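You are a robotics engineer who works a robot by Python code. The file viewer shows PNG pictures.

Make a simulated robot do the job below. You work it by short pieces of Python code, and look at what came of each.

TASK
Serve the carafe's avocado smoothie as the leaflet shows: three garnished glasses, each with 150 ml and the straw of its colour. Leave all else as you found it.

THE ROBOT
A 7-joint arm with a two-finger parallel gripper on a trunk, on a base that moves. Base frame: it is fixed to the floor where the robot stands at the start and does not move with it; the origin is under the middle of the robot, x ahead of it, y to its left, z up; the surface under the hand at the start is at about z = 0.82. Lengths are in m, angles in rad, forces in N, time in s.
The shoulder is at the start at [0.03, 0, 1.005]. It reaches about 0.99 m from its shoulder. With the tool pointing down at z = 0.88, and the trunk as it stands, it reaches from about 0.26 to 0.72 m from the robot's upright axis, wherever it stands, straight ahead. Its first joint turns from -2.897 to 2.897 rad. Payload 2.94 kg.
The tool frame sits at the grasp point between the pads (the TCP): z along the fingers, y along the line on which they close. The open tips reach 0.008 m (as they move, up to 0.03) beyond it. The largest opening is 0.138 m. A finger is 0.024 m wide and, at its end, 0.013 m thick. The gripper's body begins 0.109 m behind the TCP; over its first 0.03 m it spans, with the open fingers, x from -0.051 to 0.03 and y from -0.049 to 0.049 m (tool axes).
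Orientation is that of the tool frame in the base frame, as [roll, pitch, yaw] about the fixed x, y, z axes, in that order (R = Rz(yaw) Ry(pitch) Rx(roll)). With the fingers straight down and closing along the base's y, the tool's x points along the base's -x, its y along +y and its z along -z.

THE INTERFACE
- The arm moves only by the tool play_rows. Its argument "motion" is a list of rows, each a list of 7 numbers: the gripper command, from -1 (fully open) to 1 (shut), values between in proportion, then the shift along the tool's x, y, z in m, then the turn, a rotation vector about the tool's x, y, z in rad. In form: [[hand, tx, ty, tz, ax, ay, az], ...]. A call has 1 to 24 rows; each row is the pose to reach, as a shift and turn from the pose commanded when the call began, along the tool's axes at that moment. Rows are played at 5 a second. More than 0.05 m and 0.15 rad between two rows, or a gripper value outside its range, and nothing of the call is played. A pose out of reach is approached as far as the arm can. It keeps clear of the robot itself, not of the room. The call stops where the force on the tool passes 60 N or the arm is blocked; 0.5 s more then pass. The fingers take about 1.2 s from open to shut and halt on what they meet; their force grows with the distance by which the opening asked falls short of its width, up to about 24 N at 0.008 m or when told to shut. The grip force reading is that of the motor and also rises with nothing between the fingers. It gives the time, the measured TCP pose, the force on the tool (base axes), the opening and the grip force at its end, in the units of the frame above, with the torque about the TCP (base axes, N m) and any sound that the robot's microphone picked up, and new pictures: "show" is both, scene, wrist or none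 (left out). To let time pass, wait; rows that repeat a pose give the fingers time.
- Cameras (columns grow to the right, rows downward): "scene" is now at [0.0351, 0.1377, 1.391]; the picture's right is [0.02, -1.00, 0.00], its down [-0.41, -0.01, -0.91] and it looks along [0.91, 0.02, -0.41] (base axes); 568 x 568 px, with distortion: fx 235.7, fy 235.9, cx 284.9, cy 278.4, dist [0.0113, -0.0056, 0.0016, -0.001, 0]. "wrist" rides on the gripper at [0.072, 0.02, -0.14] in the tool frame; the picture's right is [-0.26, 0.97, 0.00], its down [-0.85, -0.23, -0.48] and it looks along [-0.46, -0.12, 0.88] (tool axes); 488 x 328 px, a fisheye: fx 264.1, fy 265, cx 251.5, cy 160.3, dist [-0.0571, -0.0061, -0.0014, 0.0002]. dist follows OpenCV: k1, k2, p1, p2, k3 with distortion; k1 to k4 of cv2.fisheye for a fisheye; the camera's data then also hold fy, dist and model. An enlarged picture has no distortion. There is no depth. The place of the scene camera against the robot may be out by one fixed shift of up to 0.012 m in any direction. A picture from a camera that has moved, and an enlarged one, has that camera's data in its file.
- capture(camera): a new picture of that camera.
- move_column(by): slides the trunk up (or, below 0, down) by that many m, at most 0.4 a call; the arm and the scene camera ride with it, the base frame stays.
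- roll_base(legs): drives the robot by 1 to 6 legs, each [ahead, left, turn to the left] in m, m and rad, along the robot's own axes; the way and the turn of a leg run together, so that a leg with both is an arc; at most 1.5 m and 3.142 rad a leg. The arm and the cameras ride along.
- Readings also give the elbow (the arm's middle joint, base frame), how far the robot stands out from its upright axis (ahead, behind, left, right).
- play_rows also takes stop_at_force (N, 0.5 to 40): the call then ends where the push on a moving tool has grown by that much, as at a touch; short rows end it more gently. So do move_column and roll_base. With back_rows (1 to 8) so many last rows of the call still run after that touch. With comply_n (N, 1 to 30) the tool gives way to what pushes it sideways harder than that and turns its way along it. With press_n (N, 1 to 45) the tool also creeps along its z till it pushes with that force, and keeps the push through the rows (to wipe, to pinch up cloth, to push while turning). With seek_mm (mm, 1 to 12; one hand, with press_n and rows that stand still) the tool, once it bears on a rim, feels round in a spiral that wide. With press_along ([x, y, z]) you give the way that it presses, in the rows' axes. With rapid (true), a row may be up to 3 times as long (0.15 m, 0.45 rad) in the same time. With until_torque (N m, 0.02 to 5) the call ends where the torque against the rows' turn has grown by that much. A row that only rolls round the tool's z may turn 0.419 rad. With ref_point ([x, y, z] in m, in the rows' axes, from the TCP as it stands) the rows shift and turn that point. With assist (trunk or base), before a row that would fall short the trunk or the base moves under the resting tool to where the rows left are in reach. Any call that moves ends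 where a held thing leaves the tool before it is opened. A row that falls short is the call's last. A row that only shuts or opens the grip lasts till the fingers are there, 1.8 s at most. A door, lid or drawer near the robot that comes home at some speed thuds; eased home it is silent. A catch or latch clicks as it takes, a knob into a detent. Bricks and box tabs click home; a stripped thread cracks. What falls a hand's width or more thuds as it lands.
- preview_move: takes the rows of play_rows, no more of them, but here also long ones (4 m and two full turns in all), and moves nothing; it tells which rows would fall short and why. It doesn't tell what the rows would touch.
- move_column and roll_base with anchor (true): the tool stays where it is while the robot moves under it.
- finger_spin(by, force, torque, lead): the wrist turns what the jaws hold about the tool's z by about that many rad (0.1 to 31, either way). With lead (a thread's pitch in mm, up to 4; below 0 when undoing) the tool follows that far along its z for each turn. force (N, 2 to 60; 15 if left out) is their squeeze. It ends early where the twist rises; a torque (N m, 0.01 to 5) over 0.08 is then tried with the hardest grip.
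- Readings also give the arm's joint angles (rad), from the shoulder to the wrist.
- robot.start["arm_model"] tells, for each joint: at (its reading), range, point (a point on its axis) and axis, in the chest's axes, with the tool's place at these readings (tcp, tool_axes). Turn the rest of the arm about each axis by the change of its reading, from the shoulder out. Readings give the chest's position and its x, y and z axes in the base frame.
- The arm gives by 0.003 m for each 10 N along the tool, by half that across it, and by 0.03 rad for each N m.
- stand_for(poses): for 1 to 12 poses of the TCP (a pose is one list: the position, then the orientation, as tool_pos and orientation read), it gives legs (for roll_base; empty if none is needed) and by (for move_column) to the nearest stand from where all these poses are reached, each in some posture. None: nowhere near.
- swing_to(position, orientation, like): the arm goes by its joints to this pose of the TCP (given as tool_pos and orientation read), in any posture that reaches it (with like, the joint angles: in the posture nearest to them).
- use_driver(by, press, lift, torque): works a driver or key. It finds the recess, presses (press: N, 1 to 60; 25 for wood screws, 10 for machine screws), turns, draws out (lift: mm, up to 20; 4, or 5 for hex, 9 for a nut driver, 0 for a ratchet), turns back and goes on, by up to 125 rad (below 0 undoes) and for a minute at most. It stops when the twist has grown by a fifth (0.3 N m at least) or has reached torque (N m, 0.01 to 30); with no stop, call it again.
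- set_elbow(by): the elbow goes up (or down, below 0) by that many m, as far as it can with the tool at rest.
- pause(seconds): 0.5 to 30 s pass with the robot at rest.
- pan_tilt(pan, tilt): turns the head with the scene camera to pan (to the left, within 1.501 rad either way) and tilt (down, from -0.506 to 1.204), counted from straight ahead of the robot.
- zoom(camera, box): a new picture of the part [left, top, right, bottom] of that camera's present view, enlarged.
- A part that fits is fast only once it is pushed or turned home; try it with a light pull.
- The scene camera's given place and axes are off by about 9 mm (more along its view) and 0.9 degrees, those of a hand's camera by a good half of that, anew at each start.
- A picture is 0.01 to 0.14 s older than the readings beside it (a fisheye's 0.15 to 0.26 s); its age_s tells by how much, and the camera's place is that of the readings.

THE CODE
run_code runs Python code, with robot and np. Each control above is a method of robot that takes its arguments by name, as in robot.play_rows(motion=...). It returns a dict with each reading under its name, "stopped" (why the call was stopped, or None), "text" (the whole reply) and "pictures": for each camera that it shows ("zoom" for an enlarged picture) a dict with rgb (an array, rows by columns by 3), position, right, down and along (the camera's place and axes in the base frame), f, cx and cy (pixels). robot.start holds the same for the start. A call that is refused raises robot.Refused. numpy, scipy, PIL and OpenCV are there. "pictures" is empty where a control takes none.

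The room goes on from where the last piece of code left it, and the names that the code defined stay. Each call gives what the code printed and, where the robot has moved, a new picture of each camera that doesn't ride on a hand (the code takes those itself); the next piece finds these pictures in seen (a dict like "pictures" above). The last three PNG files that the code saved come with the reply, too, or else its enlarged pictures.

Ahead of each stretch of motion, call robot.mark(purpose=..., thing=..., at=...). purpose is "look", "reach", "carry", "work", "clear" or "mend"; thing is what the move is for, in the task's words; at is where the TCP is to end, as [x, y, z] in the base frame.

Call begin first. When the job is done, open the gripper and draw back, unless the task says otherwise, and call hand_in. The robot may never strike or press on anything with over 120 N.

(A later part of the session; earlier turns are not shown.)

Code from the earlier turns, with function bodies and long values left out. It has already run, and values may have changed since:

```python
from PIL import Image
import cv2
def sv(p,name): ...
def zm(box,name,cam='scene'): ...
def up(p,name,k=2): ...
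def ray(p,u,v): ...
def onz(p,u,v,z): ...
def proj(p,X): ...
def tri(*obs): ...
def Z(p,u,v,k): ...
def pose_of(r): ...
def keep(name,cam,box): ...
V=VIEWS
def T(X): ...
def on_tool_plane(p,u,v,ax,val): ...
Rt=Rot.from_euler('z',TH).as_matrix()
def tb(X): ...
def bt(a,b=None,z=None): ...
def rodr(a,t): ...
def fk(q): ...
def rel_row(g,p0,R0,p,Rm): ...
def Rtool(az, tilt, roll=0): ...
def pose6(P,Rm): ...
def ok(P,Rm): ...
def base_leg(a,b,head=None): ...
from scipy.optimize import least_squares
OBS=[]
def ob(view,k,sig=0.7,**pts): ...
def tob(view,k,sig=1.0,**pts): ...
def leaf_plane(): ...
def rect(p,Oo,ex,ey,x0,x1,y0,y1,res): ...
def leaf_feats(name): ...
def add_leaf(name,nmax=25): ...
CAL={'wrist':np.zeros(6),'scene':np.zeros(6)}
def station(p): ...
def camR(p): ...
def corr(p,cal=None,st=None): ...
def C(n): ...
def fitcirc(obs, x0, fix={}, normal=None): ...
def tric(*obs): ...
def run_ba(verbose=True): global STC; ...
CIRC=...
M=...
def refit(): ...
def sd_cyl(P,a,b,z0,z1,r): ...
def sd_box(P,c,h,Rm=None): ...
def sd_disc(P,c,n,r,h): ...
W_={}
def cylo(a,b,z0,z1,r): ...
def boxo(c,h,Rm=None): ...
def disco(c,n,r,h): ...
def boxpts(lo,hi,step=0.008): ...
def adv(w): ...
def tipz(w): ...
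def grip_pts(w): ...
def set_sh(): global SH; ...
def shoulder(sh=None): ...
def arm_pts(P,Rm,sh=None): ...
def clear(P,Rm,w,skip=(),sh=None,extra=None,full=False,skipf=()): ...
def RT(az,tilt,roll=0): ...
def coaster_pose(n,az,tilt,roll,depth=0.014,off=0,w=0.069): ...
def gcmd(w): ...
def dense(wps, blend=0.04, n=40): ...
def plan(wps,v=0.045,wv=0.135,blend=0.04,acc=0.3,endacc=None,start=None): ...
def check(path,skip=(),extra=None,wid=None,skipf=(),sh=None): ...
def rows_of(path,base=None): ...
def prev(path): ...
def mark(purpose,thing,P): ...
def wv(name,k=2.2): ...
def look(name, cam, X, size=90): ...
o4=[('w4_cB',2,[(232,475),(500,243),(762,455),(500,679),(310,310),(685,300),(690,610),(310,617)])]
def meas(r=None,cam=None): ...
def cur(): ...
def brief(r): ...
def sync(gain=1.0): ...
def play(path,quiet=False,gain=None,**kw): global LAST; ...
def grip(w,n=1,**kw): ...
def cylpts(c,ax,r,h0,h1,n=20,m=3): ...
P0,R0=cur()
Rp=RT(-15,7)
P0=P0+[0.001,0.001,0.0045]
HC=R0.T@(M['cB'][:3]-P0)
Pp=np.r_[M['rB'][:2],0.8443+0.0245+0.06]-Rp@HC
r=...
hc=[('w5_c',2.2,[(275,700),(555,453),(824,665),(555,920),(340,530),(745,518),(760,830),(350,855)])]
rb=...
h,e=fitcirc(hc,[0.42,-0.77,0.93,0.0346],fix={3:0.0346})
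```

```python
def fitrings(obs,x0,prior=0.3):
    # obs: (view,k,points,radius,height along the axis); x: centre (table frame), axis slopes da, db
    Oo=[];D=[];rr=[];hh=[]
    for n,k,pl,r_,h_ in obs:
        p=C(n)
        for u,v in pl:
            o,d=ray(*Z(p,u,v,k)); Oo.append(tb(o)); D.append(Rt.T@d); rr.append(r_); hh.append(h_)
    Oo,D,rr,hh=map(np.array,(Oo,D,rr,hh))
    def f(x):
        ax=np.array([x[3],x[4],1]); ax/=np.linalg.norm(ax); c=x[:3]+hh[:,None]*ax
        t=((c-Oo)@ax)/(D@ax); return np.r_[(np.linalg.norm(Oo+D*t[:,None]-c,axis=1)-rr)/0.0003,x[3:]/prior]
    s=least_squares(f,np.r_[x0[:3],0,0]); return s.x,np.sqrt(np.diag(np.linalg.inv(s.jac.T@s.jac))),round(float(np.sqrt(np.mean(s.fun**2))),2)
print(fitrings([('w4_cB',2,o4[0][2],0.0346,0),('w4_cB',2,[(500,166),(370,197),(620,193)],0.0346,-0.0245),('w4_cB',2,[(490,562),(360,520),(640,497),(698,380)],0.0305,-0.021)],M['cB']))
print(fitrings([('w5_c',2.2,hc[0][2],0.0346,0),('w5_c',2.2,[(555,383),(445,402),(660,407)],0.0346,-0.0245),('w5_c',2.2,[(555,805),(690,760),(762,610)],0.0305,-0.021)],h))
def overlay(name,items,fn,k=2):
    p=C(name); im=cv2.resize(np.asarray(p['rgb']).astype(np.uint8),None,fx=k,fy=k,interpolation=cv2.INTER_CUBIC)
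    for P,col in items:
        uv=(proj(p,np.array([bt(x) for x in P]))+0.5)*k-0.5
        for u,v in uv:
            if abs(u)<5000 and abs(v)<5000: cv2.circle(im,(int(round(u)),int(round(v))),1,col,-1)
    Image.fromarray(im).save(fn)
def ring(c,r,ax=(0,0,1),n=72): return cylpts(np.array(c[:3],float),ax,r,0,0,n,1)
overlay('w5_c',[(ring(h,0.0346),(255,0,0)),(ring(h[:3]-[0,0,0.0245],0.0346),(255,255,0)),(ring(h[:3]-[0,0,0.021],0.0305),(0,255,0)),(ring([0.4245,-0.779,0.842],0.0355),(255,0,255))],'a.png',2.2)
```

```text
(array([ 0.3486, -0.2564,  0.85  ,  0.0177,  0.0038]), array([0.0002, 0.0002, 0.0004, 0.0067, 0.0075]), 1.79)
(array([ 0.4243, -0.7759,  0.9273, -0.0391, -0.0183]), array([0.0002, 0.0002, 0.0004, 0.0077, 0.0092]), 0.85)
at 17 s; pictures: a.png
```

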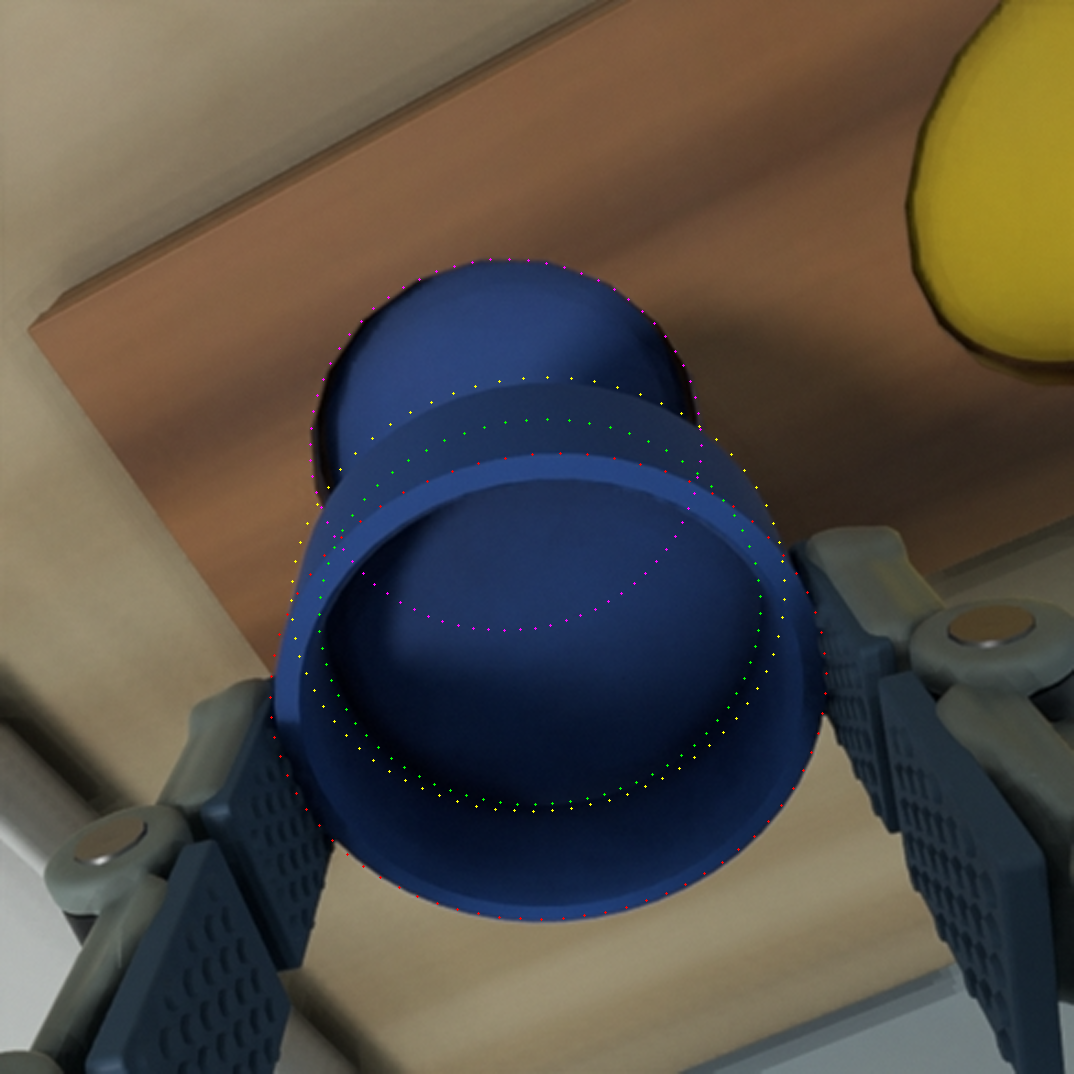

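```python
P0,R0=cur(); d=np.array([0.0,-0.0031,0])+(meas(cam=V['w5_c'])[0]-P0)*0
path=plan([(P0+d+[0,0,-0.03],R0,0.058),(P0+d+[0,0,-0.055],R0,0.058)],v=0.03,endacc=0.2)
r=play(path,gain=0)
P1=P0+d+[0,0,-0.055]
r=play([(P1+[0,0,-0.003*i],R0,0.058) for i in range(1,7)],gain=0,stop_at_force=4)
print('went down',P0[2]-meas()[0][2])
up(look('w6_c','wrist',np.r_[M['rB'][:2],0.85],170),'a.png',2.2)
```

```text
t 18.3 tcp [ 0.4246 -0.7801  0.889 ] w 0.0679 gf 22.7 F [0.4, 0.2, -0.7] T [0.01, -0.01, 0.0] stopped None q [0.531, 1.333, -0.194, 0.681, 0.241, 1.019, -0.223] elbow [ 0.09  -0.631  1.274] sh z 1.2221
   err [-0.0002 -0.0004  0.0013] [ 0.0011 -0.0014  0.0043]
t 19.7 tcp [ 0.4254 -0.7792  0.8794] w 0.0679 gf 22.8 F [-0.2, 1.8, 0.5] T [0.05, 0.0, 0.0] stopped stopped in row 5: the force on the tool changed by as much as was asked; the commanded pose now lies on the row's line, as far along as the tool got q [0.532, 1.354, -0.19, 0.663, 0.241, 1.016, -0.222] elbow [ 0.092 -0.634  1.266] sh z 1.222
  | stopped in row 5: the force on the tool changed by as much as was asked; the commanded pose now lies on the row's line, as far along as the tool got
   err [0.0007 0.0004 0.0097] [ 0.0036 -0.0008  0.0053]
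went down 0.06330107299171361
at 20 s; pictures: scene, a.png
```

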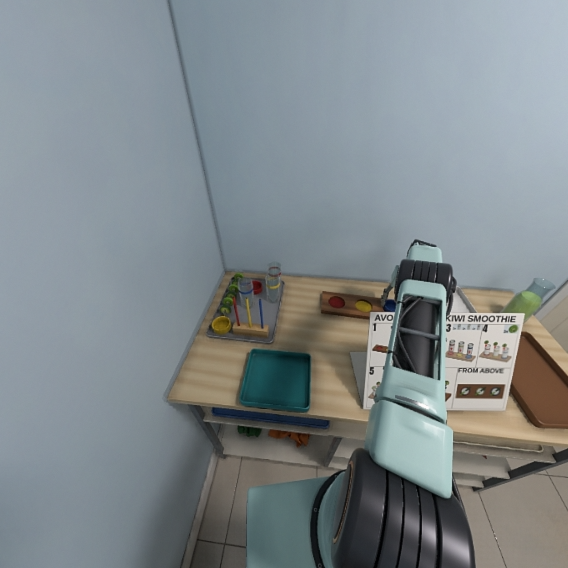

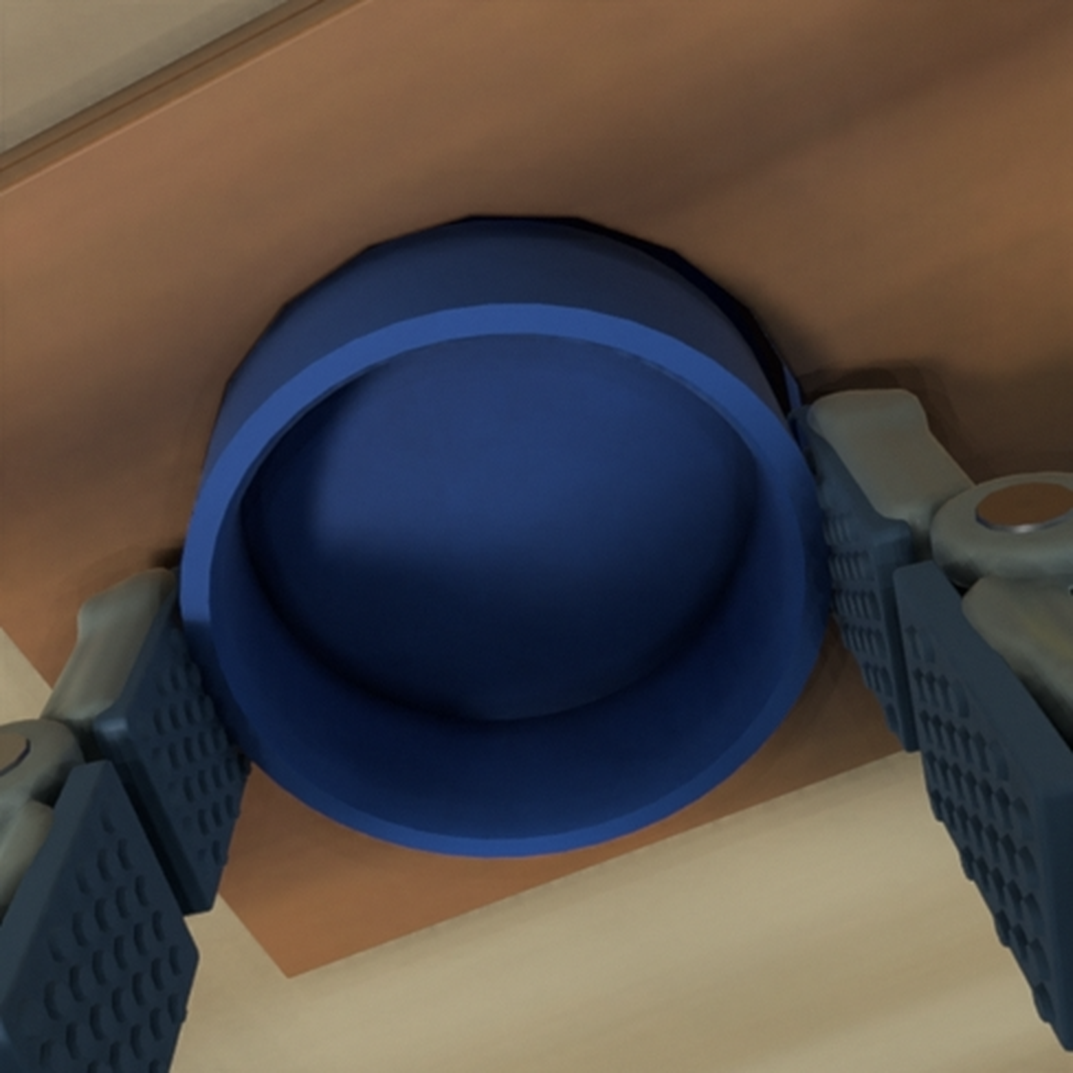

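```python
ob('w6_c',2.2,1.2,bBR=(289,977)); PTS=run_ba(False); print(CAL, tb(PTS['bBR']))
hc=[('w6_c',2.2,[(181,600),(515,303),(832,580),(505,857),(255,405),(740,385),(770,740),(300,795)])]
h,e=fitcirc(hc,[0.42,-0.77,0.865,0.0346],fix={3:0.0346}); print(h,e,'tool',meas()[0]+meas()[1]@HC)
print(fitrings([('w6_c',2.2,hc[0][2],0.0346,0),('w6_c',2.2,[(520,220),(620,238),(700,288),(400,238)],0.0342,-0.0245),('w6_c',2.2,[(520,719),(665,672),(755,500)],0.0305,-0.021)],h))
rb2=[('w6_c',2.2,[(473,216),(578,216),(369,246),(284,303),(225,385),(675,250),(752,313),(801,397)])]
for z in (0.844,0.842,0.840): print(fitcirc(rb2,M['rB'],fix={2:z}),fitcirc(rb2,M['rB'],fix={2:z,3:0.0357}))
print(fitcirc(rb+rb2,M['rB']))
```

```text
{'wrist': array([ 0.0016,  0.0005,  0.0054, -0.0046, -0.0057,  0.0106]), 'scene': array([-0.0154,  0.0086,  0.0011,  0.0109, -0.0009, -0.001 ])} [ 0.486  -0.8506  0.8332]
[ 0.4239 -0.7789  0.8654  0.0346] 0.00041 tool [ 0.4278 -0.7798  0.8651]
(array([ 0.4239, -0.7793,  0.8647, -0.0323, -0.0265]), array([0.0002, 0.0002, 0.0004, 0.0075, 0.0091]), 0.84)
(array([ 0.4244, -0.7777,  0.844 ,  0.0358]), 8e-05) (array([ 0.4242, -0.7776,  0.844 ,  0.0357]), 8e-05)
(array([ 0.4254, -0.7781,  0.842 ,  0.0363]), 8e-05) (array([ 0.4248, -0.7777,  0.842 ,  0.0357]), 0.00018)
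(array([ 0.4265, -0.7786,  0.84  ,  0.0367]), 8e-05) (array([ 0.4254, -0.7779,  0.84  ,  0.0357]), 0.0003)
(array([ 0.4252, -0.7787,  0.8408,  0.0358]), 0.00054)
at 20 s; pictures: none, as the robot has not moved
```

```python
P0,R0=cur(); d=np.array([0.0,0.0013,0])
r=play([(P0+d+[0,0,0.0005],R0,0.058)]+[(P0+d+[0,0,-0.002*i],R0,0.058) for i in range(0,6)],gain=0,stop_at_force=5)
print('went down',P0[2]-meas()[0][2])
up(look('w6_c2','wrist',np.r_[M['rB'][:2],0.85],170),'a.png',2.2)
```

```text
t 21.2 tcp [ 0.425  -0.7792  0.8787] w 0.0679 gf 22.4 F [-0.3, 0.2, 0.6] T [0.02, -0.02, 0.0] stopped stopped in row 5: the force on the tool changed by as much as was asked; the commanded pose now lies on the row's line, as far along as the tool got q [0.531, 1.353, -0.19, 0.67, 0.239, 1.011, -0.22] elbow [ 0.094 -0.632  1.267] sh z 1.222
  | stopped in row 5: the force on the tool changed by as much as was asked; the commanded pose now lies on the row's line, as far along as the tool got
   err [-0.0002 -0.0011  0.0095] [-0.0023  0.0001 -0.0007]
went down 0.0004860453271531284
at 21 s; pictures: scene, a.png
```

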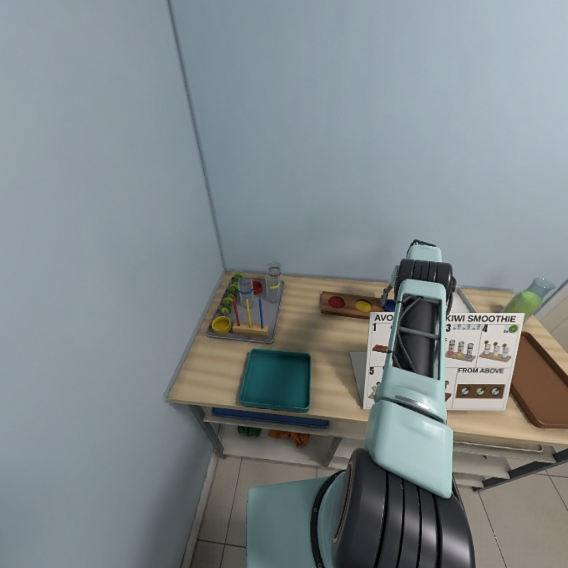

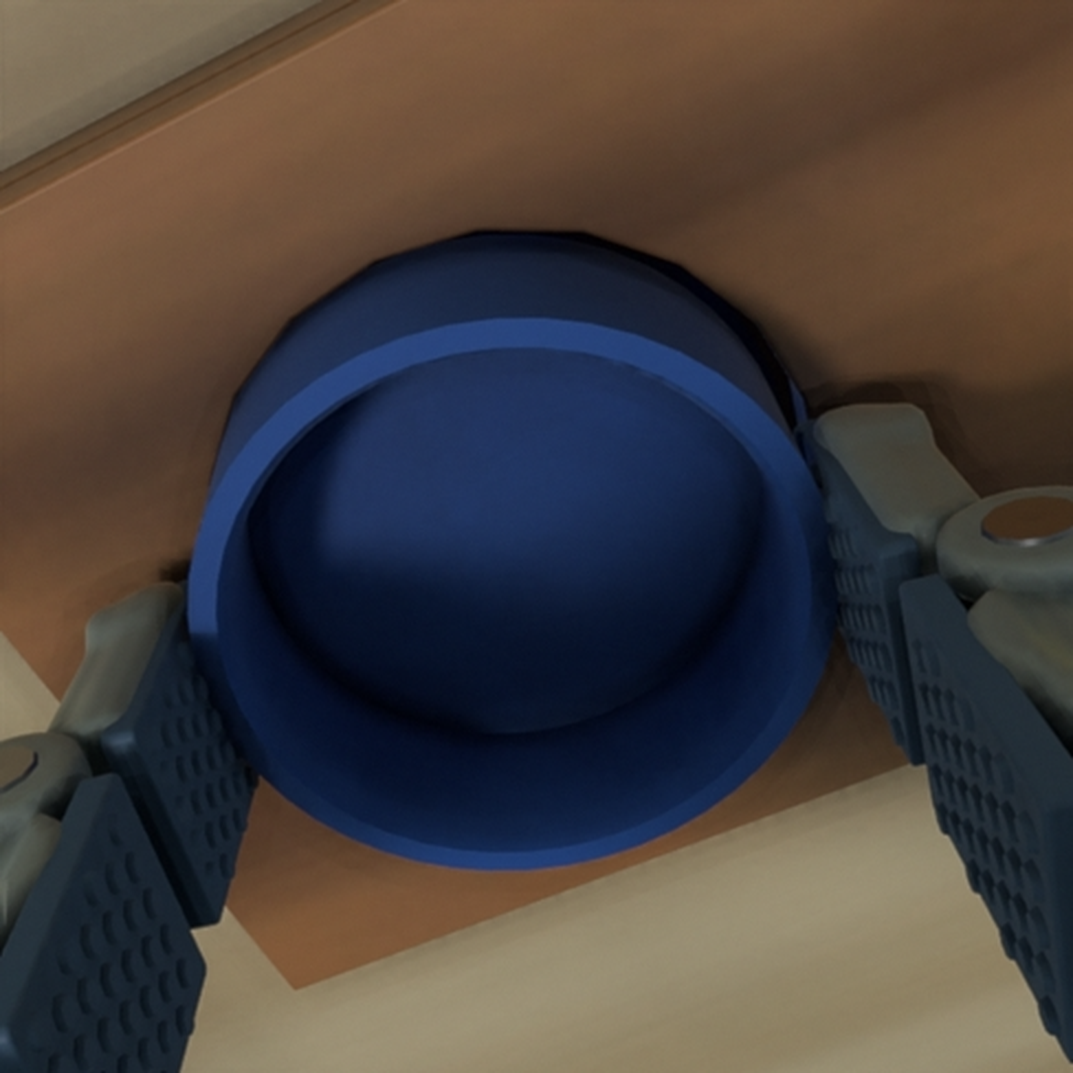

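```python
P0,R0=cur(); d=np.array([-0.0003,0.0017,0])
r=play([(P0+d*0.7+[0,0,0.0015],R0,0.058),(P0+d+[0,0,0.0015],R0,0.058)]+[(P0+d+[0,0,-0.002*i],R0,0.058) for i in range(0,6)],gain=0,stop_at_force=5)
print('went down',P0[2]-meas()[0][2])
up(look('w6_c3','wrist',np.r_[M['rB'][:2],0.85],170),'a.png',2.2)
```

```text
t 23.5 tcp [ 0.426  -0.7778  0.8746] w 0.0679 gf 22.4 F [-0.1, -0.7, -0.2] T [0.0, 0.06, 0.0] stopped stopped in row 8: the force on the tool changed by as much as was asked; the commanded pose now lies on the row's line, as far along as the tool got q [0.529, 1.361, -0.19, 0.663, 0.239, 1.007, -0.216] elbow [ 0.094 -0.634  1.261] sh z 1.222
  | stopped in row 8: the force on the tool changed by as much as was asked; the commanded pose now lies on the row's line, as far along as the tool got
   err [ 0.0013 -0.0003  0.0056] [-0.0004 -0.0005 -0.0009]
went down 0.004412795099773548
at 24 s; pictures: scene, a.png
```

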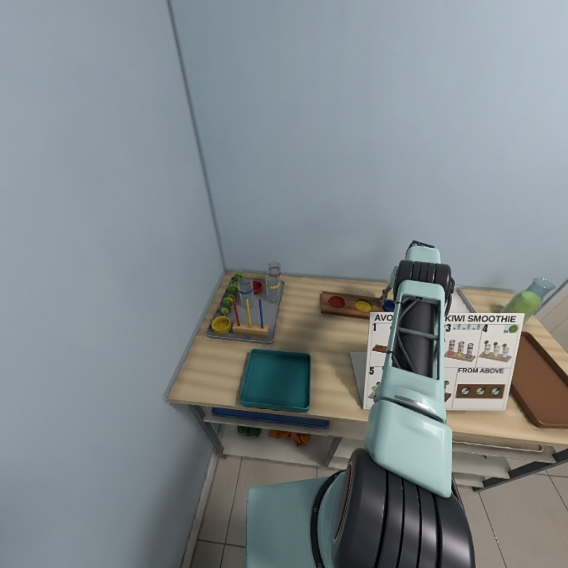

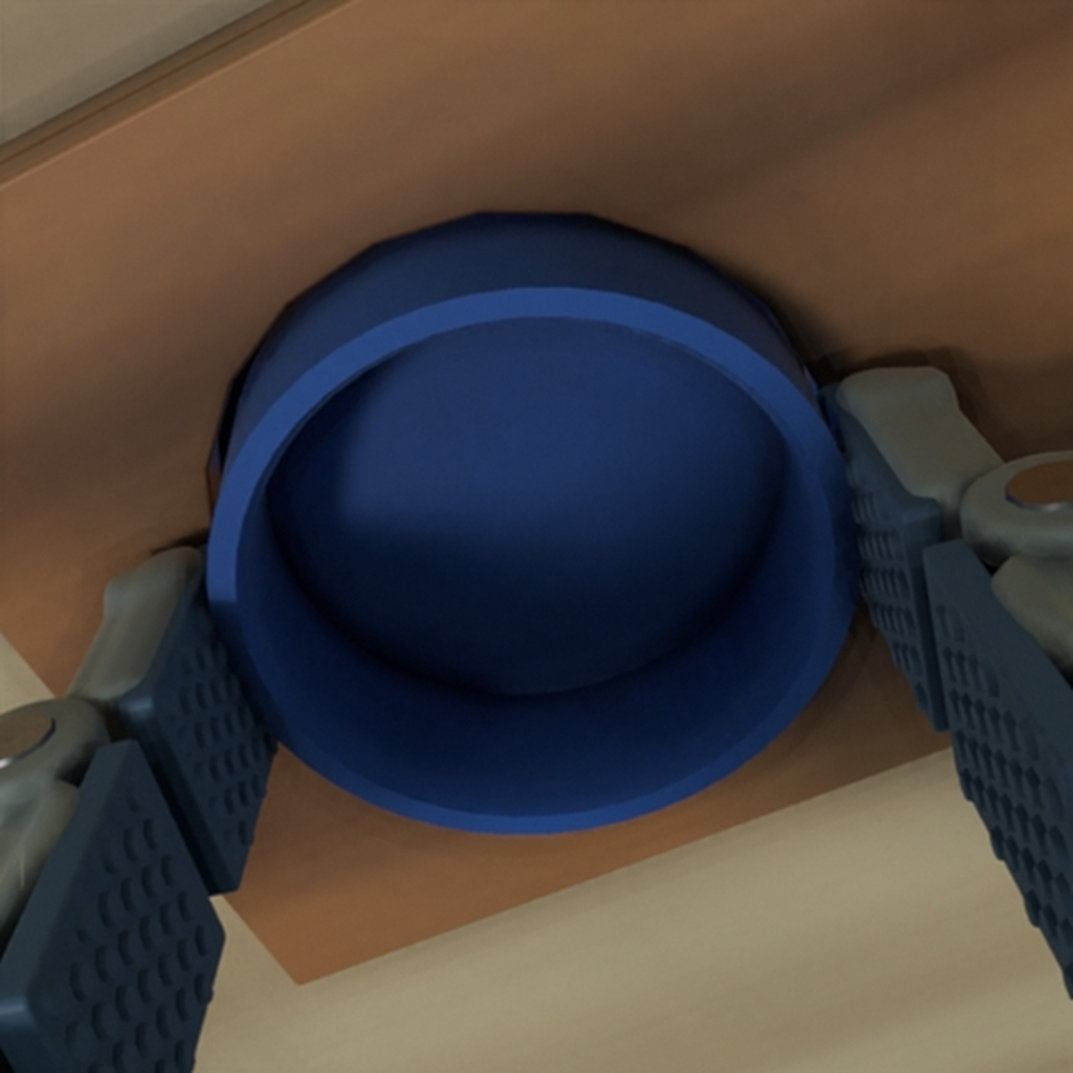

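```python
P0,R0=cur(); mark('work','blue coaster',P0)
r=play([(P0,R0,0.058)]*4,gain=1,press_n=10,press_along=list(map(float,R0.T@[0,0,-1])))
print('went down',P0[2]-meas()[0][2])
up(look('w6_c4','wrist',np.r_[M['rB'][:2],0.85],170),'a.png',2.2)
```

```text
t 24.5 tcp [ 0.4258 -0.7773  0.8737] w 0.0679 gf 22.4 F [0.3, 0.7, 9.2] T [0.07, 0.07, -0.01] stopped None q [0.529, 1.365, -0.188, 0.661, 0.239, 1.005, -0.216] elbow [ 0.091 -0.631  1.264] sh z 1.2214
  | mean force: [-0.28, -0.09, 6.97]
   err [-0.0004  0.0003 -0.0004] [-0.0004 -0.0012  0.0004]
went down 0.0004355141949698993
at 25 s; pictures: scene, a.png
```

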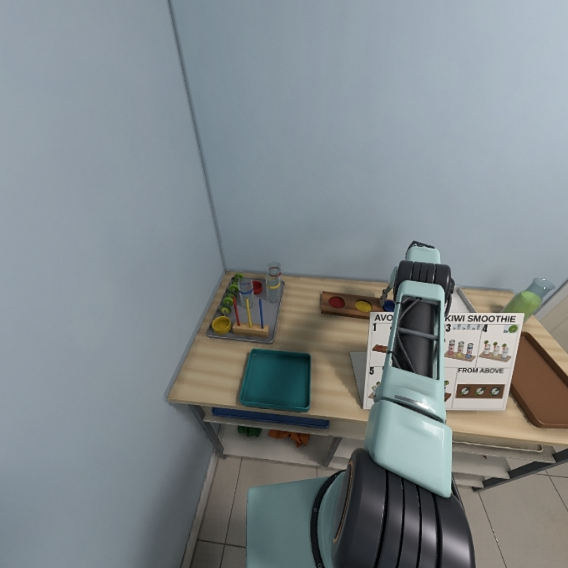

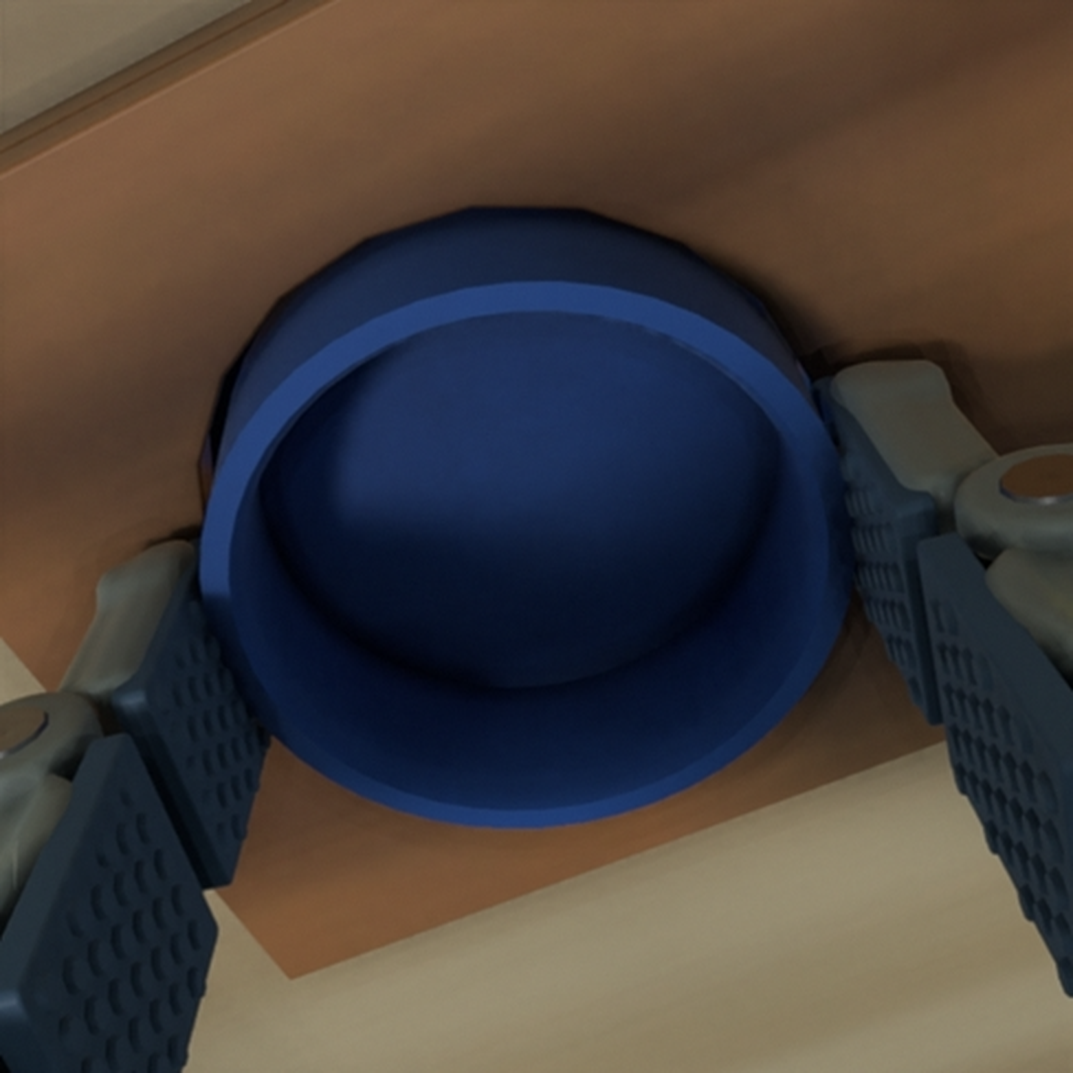

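```python
P0,R0=cur()
for n in ['cY','cR']: W_[n]=cylo(M[n][0],M[n][1],0.82,0.850,0.0346)
for n in ['gB','gY','gR']: W_[n]=cylo(M[n][0],M[n][1],0.82,0.9565,0.0288)
for n in ['sB','sY','sR']: X=tb(PTS[n]); W_[n]=cylo(X[0],X[1],0.82,1.015,0.005)
W_['wallL']=lambda P:-0.014-P[:,1]
mark('clear','blue coaster',P0+[0,0,0.06])
r=play([(P0+[0,0,0.001],R0,0.082),(P0+[0,0,0.002],R0,0.082),(P0+[0,0,0.003],R0,0.082)],gain=0,quiet=True); print(r['width'])
for az in (36,40,44):
    P,Rm=coaster_pose('cY',az,0,0,depth=0.0125); print(az,clear(P,Rm,0.080,skip=('cY','table'),full=True))
Pg,Rg=coaster_pose('cY',40,0,0,depth=0.0125)
pre=Pg+[0.005,0,0.17]
path=plan([(P0+[0,0,0.14],R0,0.082),(np.array([0.36,-0.40,1.10]),RT(15,3),0.082),(pre+[0.02,-0.02,0.08],Rg,0.08),(pre,Rg,0.08)],blend=0.06); check(path,skip=('board','table'))
mark('reach','yellow coaster',Pg); r=play(path)
up(look('w7_c','wrist',M['cY'][:3],130),'a.png',2.2); up(look('s7_b','scene',M['rB'][:3],50),'b.png',1.5); up(look('w7_sl','wrist',[0.42,-0.1,0.86],130),'c.png',2.2)
```

```text
0.082
36 ([(0.0172, 'holder', 'finger'), (0.0189, 'wallL', 'body'), (0.0193, 'sR', 'body'), (0.0269, 'a1', 'finger'), (0.0291, 'wallL', 'finger'), (0.0309, 'rail', 'finger')], 0.6654)
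40 ([(0.0182, 'wallL', 'body'), (0.02, 'holder', 'finger'), (0.0226, 'sR', 'body'), (0.0234, 'a1', 'finger'), (0.028, 'rail', 'finger'), (0.0312, 'wallL', 'finger')], 0.6654)
44 ([(0.0179, 'wallL', 'body'), (0.0197, 'a1', 'finger'), (0.0228, 'holder', 'finger'), (0.0251, 'rail', 'finger'), (0.0258, 'sR', 'body'), (0.0335, 'wallL', 'finger')], 0.6654)
23 rows; reach 0.6917 clear [(0.0182, 'wallL', 'body', 22), (0.0312, 'wallL', 'finger', 22), (0.0336, 'wallL', 'arm', 22), (0.0727, 'sR', 'finger', 17), (0.0751, 'sY', 'finger', 16)]
t 30.4 tcp [ 0.2839 -0.1019  1.0276] w 0.08 gf 0.2 F [-0.5, -0.1, 0.2] T [0.0, -0.01, -0.01] stopped None q [-0.438, 1.031, 0.031, 0.859, -0.024, 1.257, -0.033] elbow [ 0.015 -0.314  1.378] sh z 1.221
   err [ 0.0043  0.0006 -0.007 ] [ 0.0015  0.007  -0.0011]
at 30 s; pictures: scene, a.png, b.png, c.png
```

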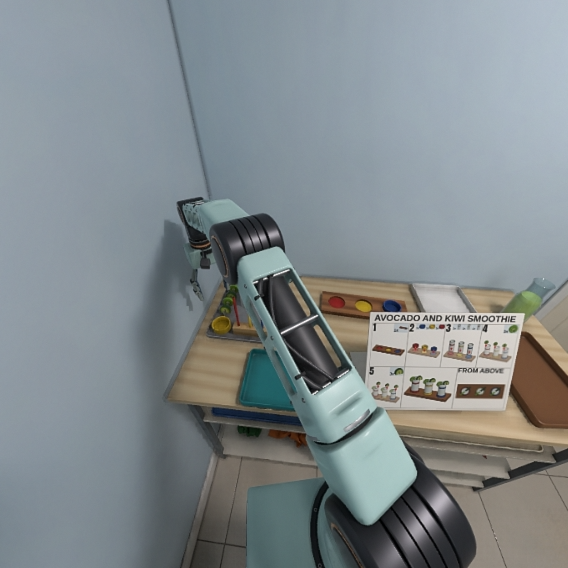

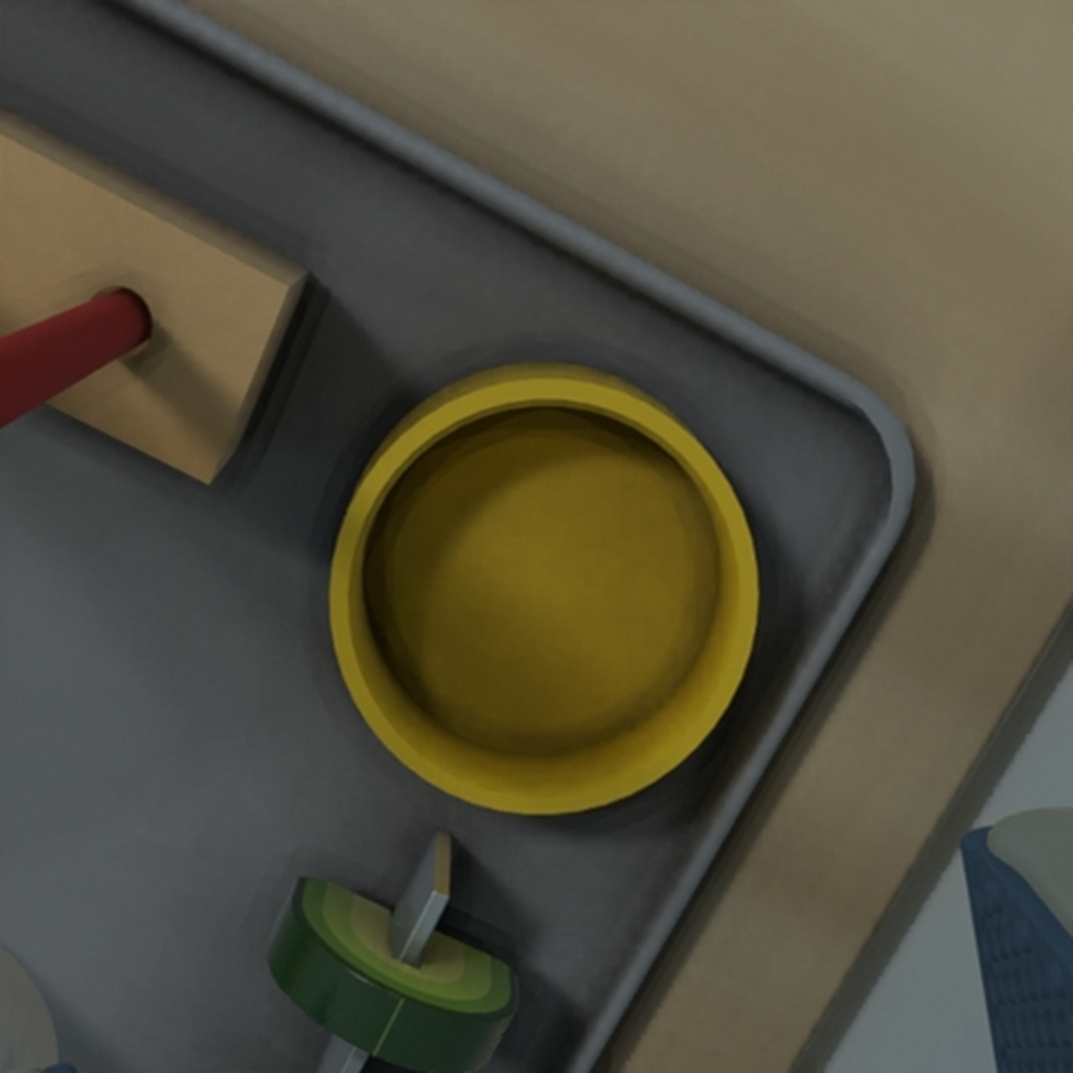

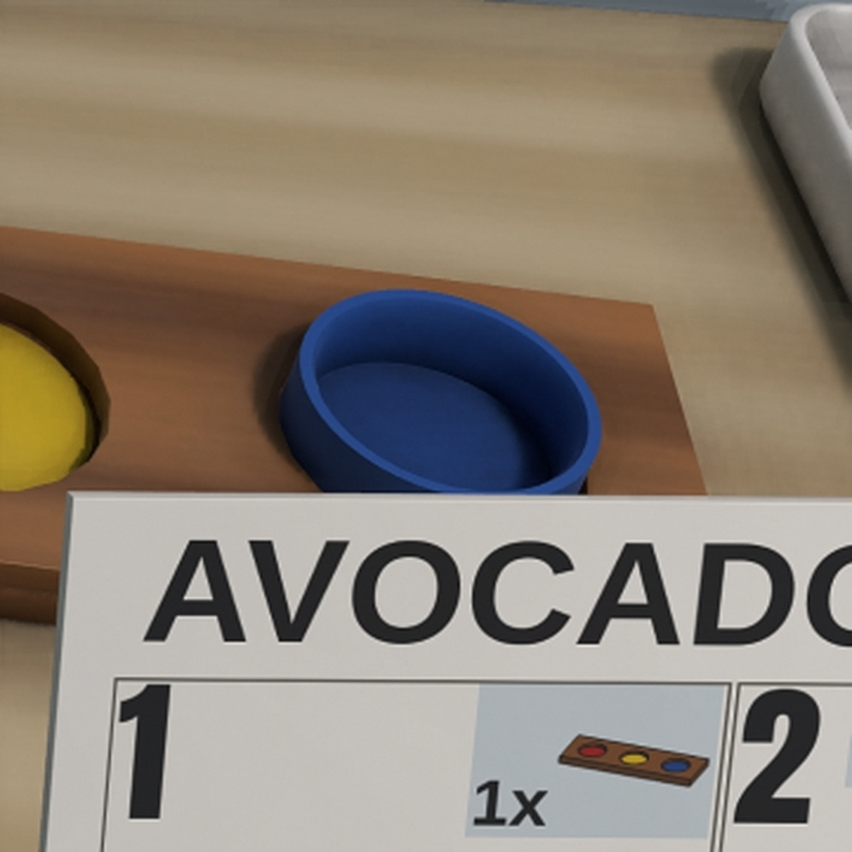

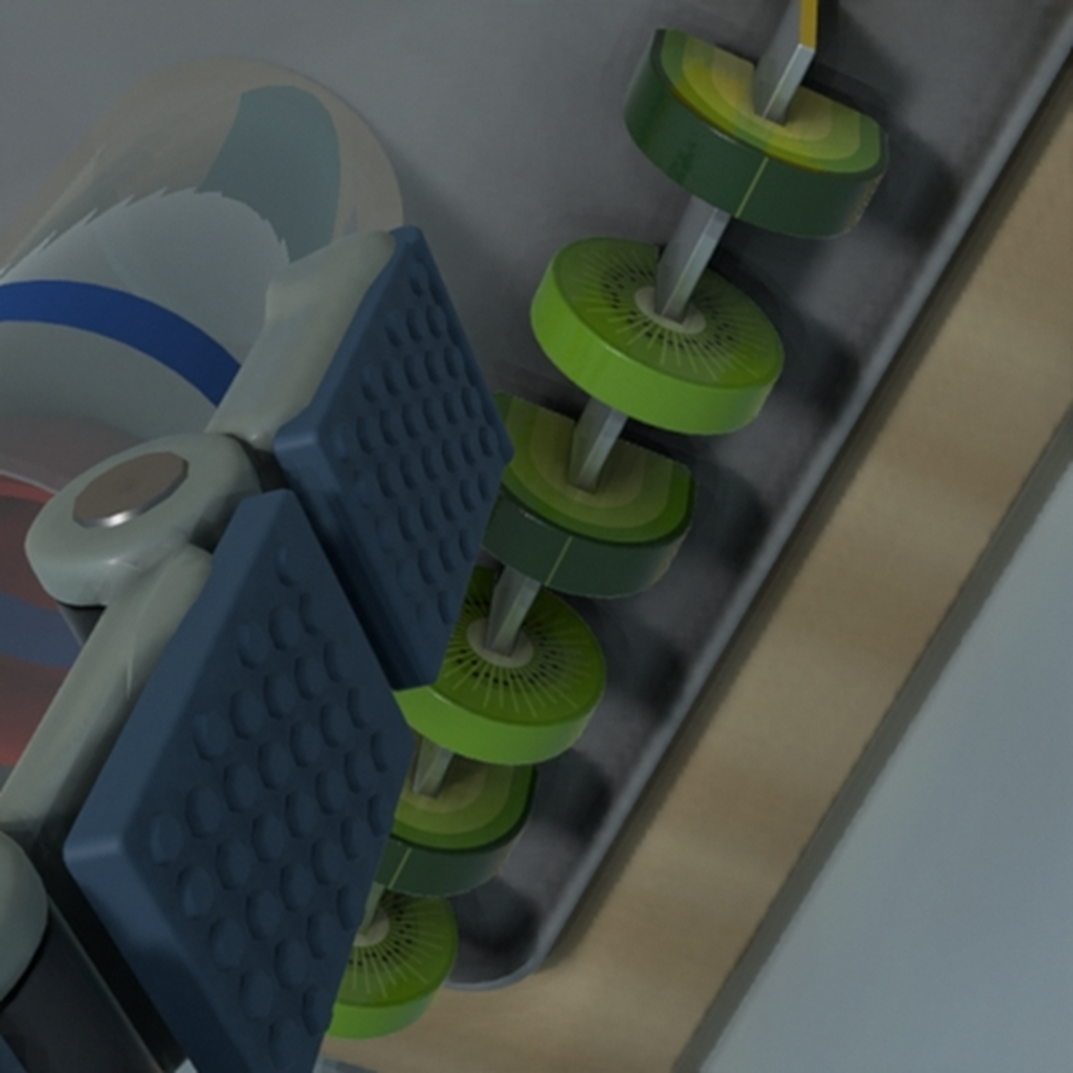

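```python
sync(1.0)
ob('s7_b',1.5,1,bBR=(653,305),lTL=(70,492))
ob('w7_c',2.2,1.2,hFL=(307,273),hBL=(209,485),railF=(441,896)); ob('w7_sl',2.2,1.2,railF=(806,48)); ob('w3_fP',2,1.2,railF=(279,279)); ob('s2_tray',2,1.2,railF=(296,682))
PTS=run_ba(); print(tb(PTS['railF']),tb(PTS['bBR']))
oy=[('w7_c',2.2,[(330,595),(540,377),(759,595),(545,814),(392,442),(695,440),(697,750),(392,750)])]
CIRC['cY']+=oy; print(fitcirc(CIRC['cY'],M['cY']),fitcirc(oy,M['cY'],fix={2:0.850}))
print('blue placed',fitcirc([('s7_b',1.5,[(299,355),(400,290),(601,420),(520,335),(350,455)])],M['rB'],fix={2:0.859}))
for n,a,b in [('a1',(772,121),(311,647)),('k1',(670,316),(349,554)),('a2',(584,488),(388,474)),('k2',(497,650),(422,389)),('a3',(425,793),(456,313)),('k3',(365,932),(484,242))]:
    print(n,tric(('w7_sl',2.2,*a),('s2_tray',2,*b)))
```

```text
rms 0.3236552034380281 tool res [ 0.3  0.3 -0.1 -0.  -0.   0.1 -0.6  0.7]
wrist [ 0.0021  0.0008  0.0047 -0.0047 -0.0059  0.0106] [0.0015 0.0016 0.0017 0.0007 0.0011 0.0016]
scene [-0.0159  0.0079  0.0009  0.011  -0.0009 -0.0014] [0.0015 0.0014 0.0017 0.0009 0.0016 0.0014]
pin [ 0.0135  0.0831 -0.0323] [0.0012 0.0008 0.0014]
scene [0.024 0.125 1.577] [ 0.0004  0.0004 -0.0004  0.0002 -0.     -0.0002]
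scene [0.239 0.226 1.577] [ 0.      0.0001  0.0005  0.0001  0.     -0.0001]
scene [0.239 0.227 1.577] [-0.0002 -0.0003  0.0003 -0.0002 -0.0001  0.0001]
scene [0.239 0.226 1.577] [-0.0004 -0.     -0.0005  0.      0.      0.0002]
wrist [0.358 0.022 1.437] [ 0.0002 -0.0005  0.0003  0.0005 -0.0004 -0.0002]
wrist [0.575 0.128 1.437] [ 0.0001 -0.0008  0.0005 -0.001  -0.     -0.0003]
wrist [0.772 0.382 1.169] [-0.0001 -0.0003 -0.0005 -0.0006  0.0001  0.0002]
wrist [ 0.78  -0.236  1.009] [-0.  0. -0.  0.  0. -0.]
wrist [ 0.781 -0.232  1.072] [ 0.0003  0.0006  0.0002  0.0004 -0.0001 -0.0005]
wrist [0.794 0.186 1.195] [-0.0005  0.0011 -0.0004  0.0005  0.0001  0.001 ]
worst [('hFL', 'w7_c', np.float64(3.3)), ('hBR', 'w3_straw', np.float64(2.8)), ('hFL', 'w2_tray1', np.float64(2.0)), ('hBL', 's1_tray', np.float64(1.7)), ('hFL', 's1_tray', np.float64(1.5))]
[ 0.324  -0.0974  0.8574] [ 0.4854 -0.8501  0.8334]
(array([ 0.2744, -0.1015,  0.85  ,  0.0346]), 0.0007) (array([ 0.2744, -0.1011,  0.85  ,  0.0348]), 0.00019)
blue placed (array([ 0.4224, -0.7762,  0.859 ,  0.0346]), 0.00113)
a1 (array([ 0.338 , -0.0975,  0.8572]), [0.0001, 0.0001])
k1 (array([ 0.3775, -0.0992,  0.8593]), [0.0003, 0.0003])
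a2 (array([ 0.4203, -0.0996,  0.8539]), [0.0002, 0.0002])
k2 (array([ 0.4576, -0.1022,  0.8592]), [0.0003, 0.0003])
a3 (array([ 0.4987, -0.1033,  0.8578]), [0.0002, 0.0002])
k3 (array([ 0.5433, -0.102 ,  0.8538]), [0.0002, 0.0002])
at 30 s; pictures: none, as the robot has not moved
```

```python
print([ (o[1],tb(onz(C(o[1]),o[2],o[3],0.842)).round(4)) for o in OBS if o[0]=='bBR'])
M['cY']=np.array([0.2744,-0.1012,0.850,0.0346])
Pg,Rg=coaster_pose('cY',40,0,0,depth=0.0115)
path=plan([(Pg+[0,0,0.05],Rg,0.08),(Pg,Rg,0.08)],v=0.035,endacc=0.12); check(path,skip=('cY',))
r=play(path)
p=look('w8_c','wrist',M['cY'][:3],170)
overlay('w8_c',[(ring(M['cY'],0.0346),(255,0,0))],'a.png',2)
```

```text
[('s2_board', array([ 0.4767, -0.845 ,  0.842 ])), ('Wb', array([ 0.4759, -0.846 ,  0.842 ])), ('w6_c', array([ 0.4779, -0.8445,  0.842 ])), ('s7_b', array([ 0.4768, -0.8449,  0.842 ]))]
10 rows; reach 0.6725 clear [(0.0168, 'table', 'finger', 9), (0.0169, 'wallL', 'body', 5), (0.0208, 'holder', 'finger', 6), (0.0227, 'a1', 'finger', 7), (0.0239, 'sR', 'body', 5)]
t 32.7 tcp [ 0.2728 -0.1003  0.8647] w 0.08 gf 0.2 F [-0.3, 0.0, 1.0] T [-0.01, 0.02, 0.04] stopped None q [-0.452, 1.239, 0.03, 0.932, -0.033, 0.969, -0.014] elbow [ 0.031 -0.296  1.304] sh z 1.221
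   err [-0.0016  0.0009 -0.0008] [ 0.002  -0.0001 -0.0005]
at 33 s; pictures: scene, a.png
```

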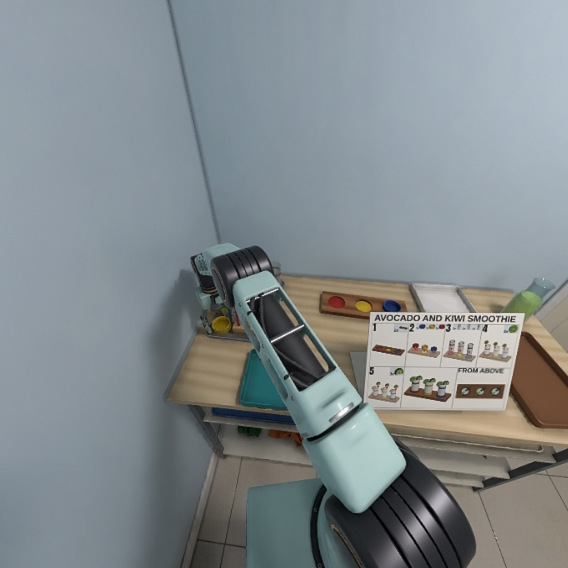

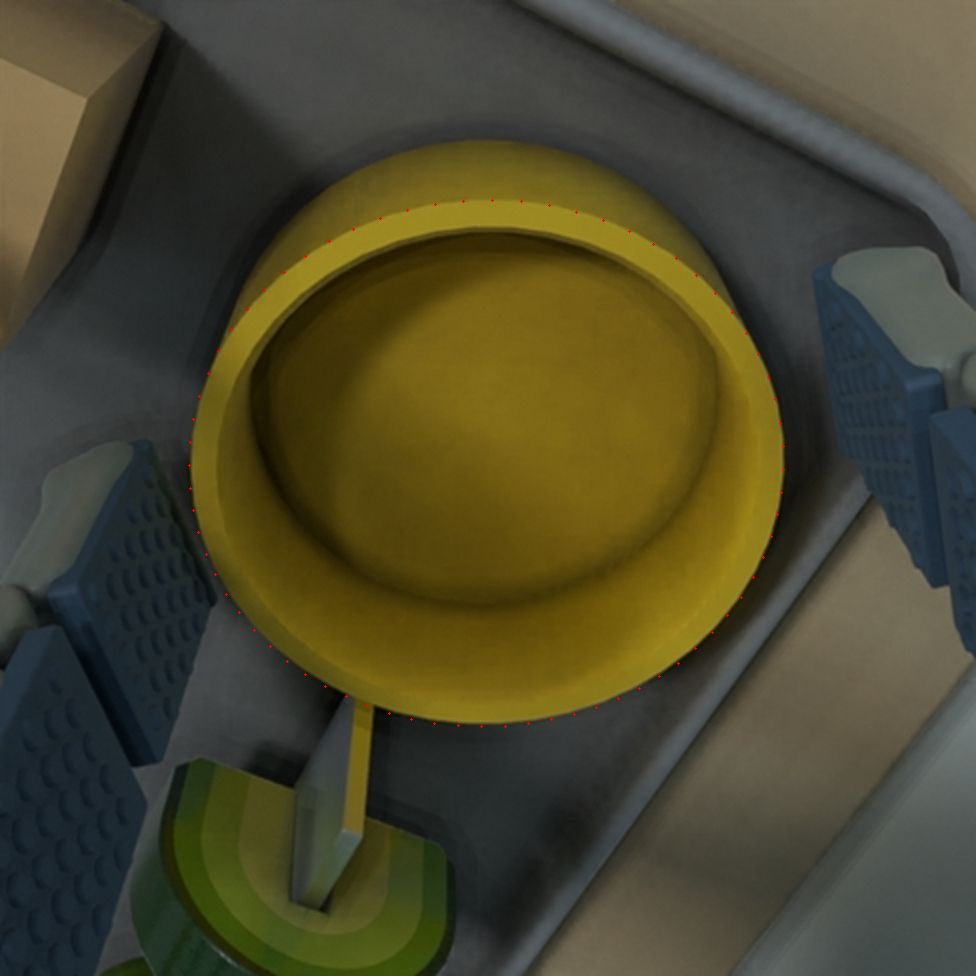

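```python
P0,R0=cur(); P0=P0+[0.001,-0.0005,0.0003]
r=play([(P0,R0,0.058)]*3,gain=0,quiet=True); print(r['width'],r['gripper_force'])
HC=R0.T@(M['cY'][:3]-P0); HC[1]=0; print(HC); HA=R0.T@[0,0,1]; held=cylpts(HC,HA,0.0346,-0.025,0)
del W_['cY']; W_['cB']=cylo(0.4245,-0.7775,0.83,0.859,0.0346)
Rp=RT(0,0); Pp=np.r_[M['rY'][:2],0.842+0.0245+0.03]-Rp@HC
path=plan([(P0+[0.004,0,0.25],R0,0.058),(np.array([0.37,-0.40,1.09]),RT(20,0),0.058),(Pp+[0,0.0,0.09],Rp,0.058),(Pp,Rp,0.058)],blend=0.06,endacc=0.2)
c=check(path,extra=held,wid=0.069,skip=('table',)); print(clear(Pp-[0,0,0.04],Rp,0.08,skip=('board','table')))
if 0.064<r['width']<0.072 and c>0.012:
    mark('carry','yellow coaster',Pp-[0,0,0.038]); r=play(path)
    up(look('w9_c','wrist',np.r_[M['rY'][:2],0.875],180),'a.png',2.2)
```

```text
0.0687 23.4
[0.0002 0.     0.0156]
24 rows; reach 0.6974 clear [(0.0106, 'rail', 'held', 1), (0.0171, 'wallL', 'body', 0), (0.0179, 'holder', 'held', 0), (0.0283, 'a1', 'held', 2), (0.0305, 'board', 'held', 23)]
([(0.0225, 'cB', 'finger'), (0.078, 'leaf', 'arm'), (0.1083, 'leafpost', 'arm')], 0.7007)
at 33 s; pictures: scene
```

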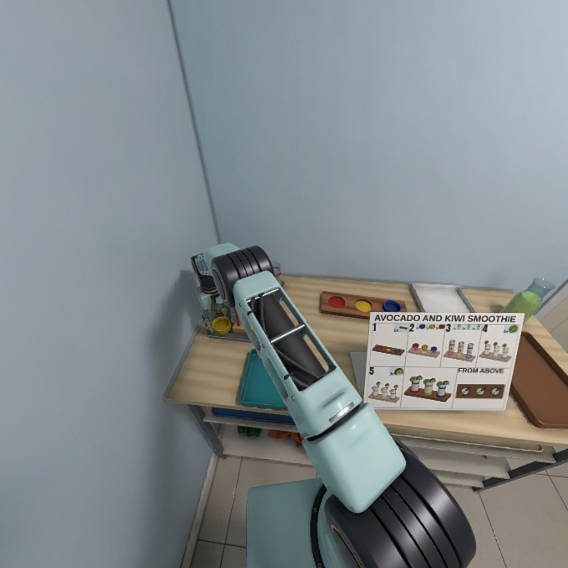

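```python
mark('carry','yellow coaster',Pp-[0,0,0.038]); r=play(path)
up(look('w9_c','wrist',np.r_[M['rY'][:2],0.875],180),'a.png',2.2)
```

```text
t 38.6 tcp [ 0.432  -0.6682  0.9145] w 0.0687 gf 23.7 F [0.1, -0.1, -0.3] T [0.01, -0.03, 0.01] stopped None q [0.387, 1.312, -0.141, 0.637, 0.141, 1.194, -0.269] elbow [ 0.103 -0.579  1.283] sh z 1.2228
   err [-0.0011 -0.0008  0.0024] [-0.0076 -0.0017 -0.0039]
at 39 s; pictures: scene, a.png
```

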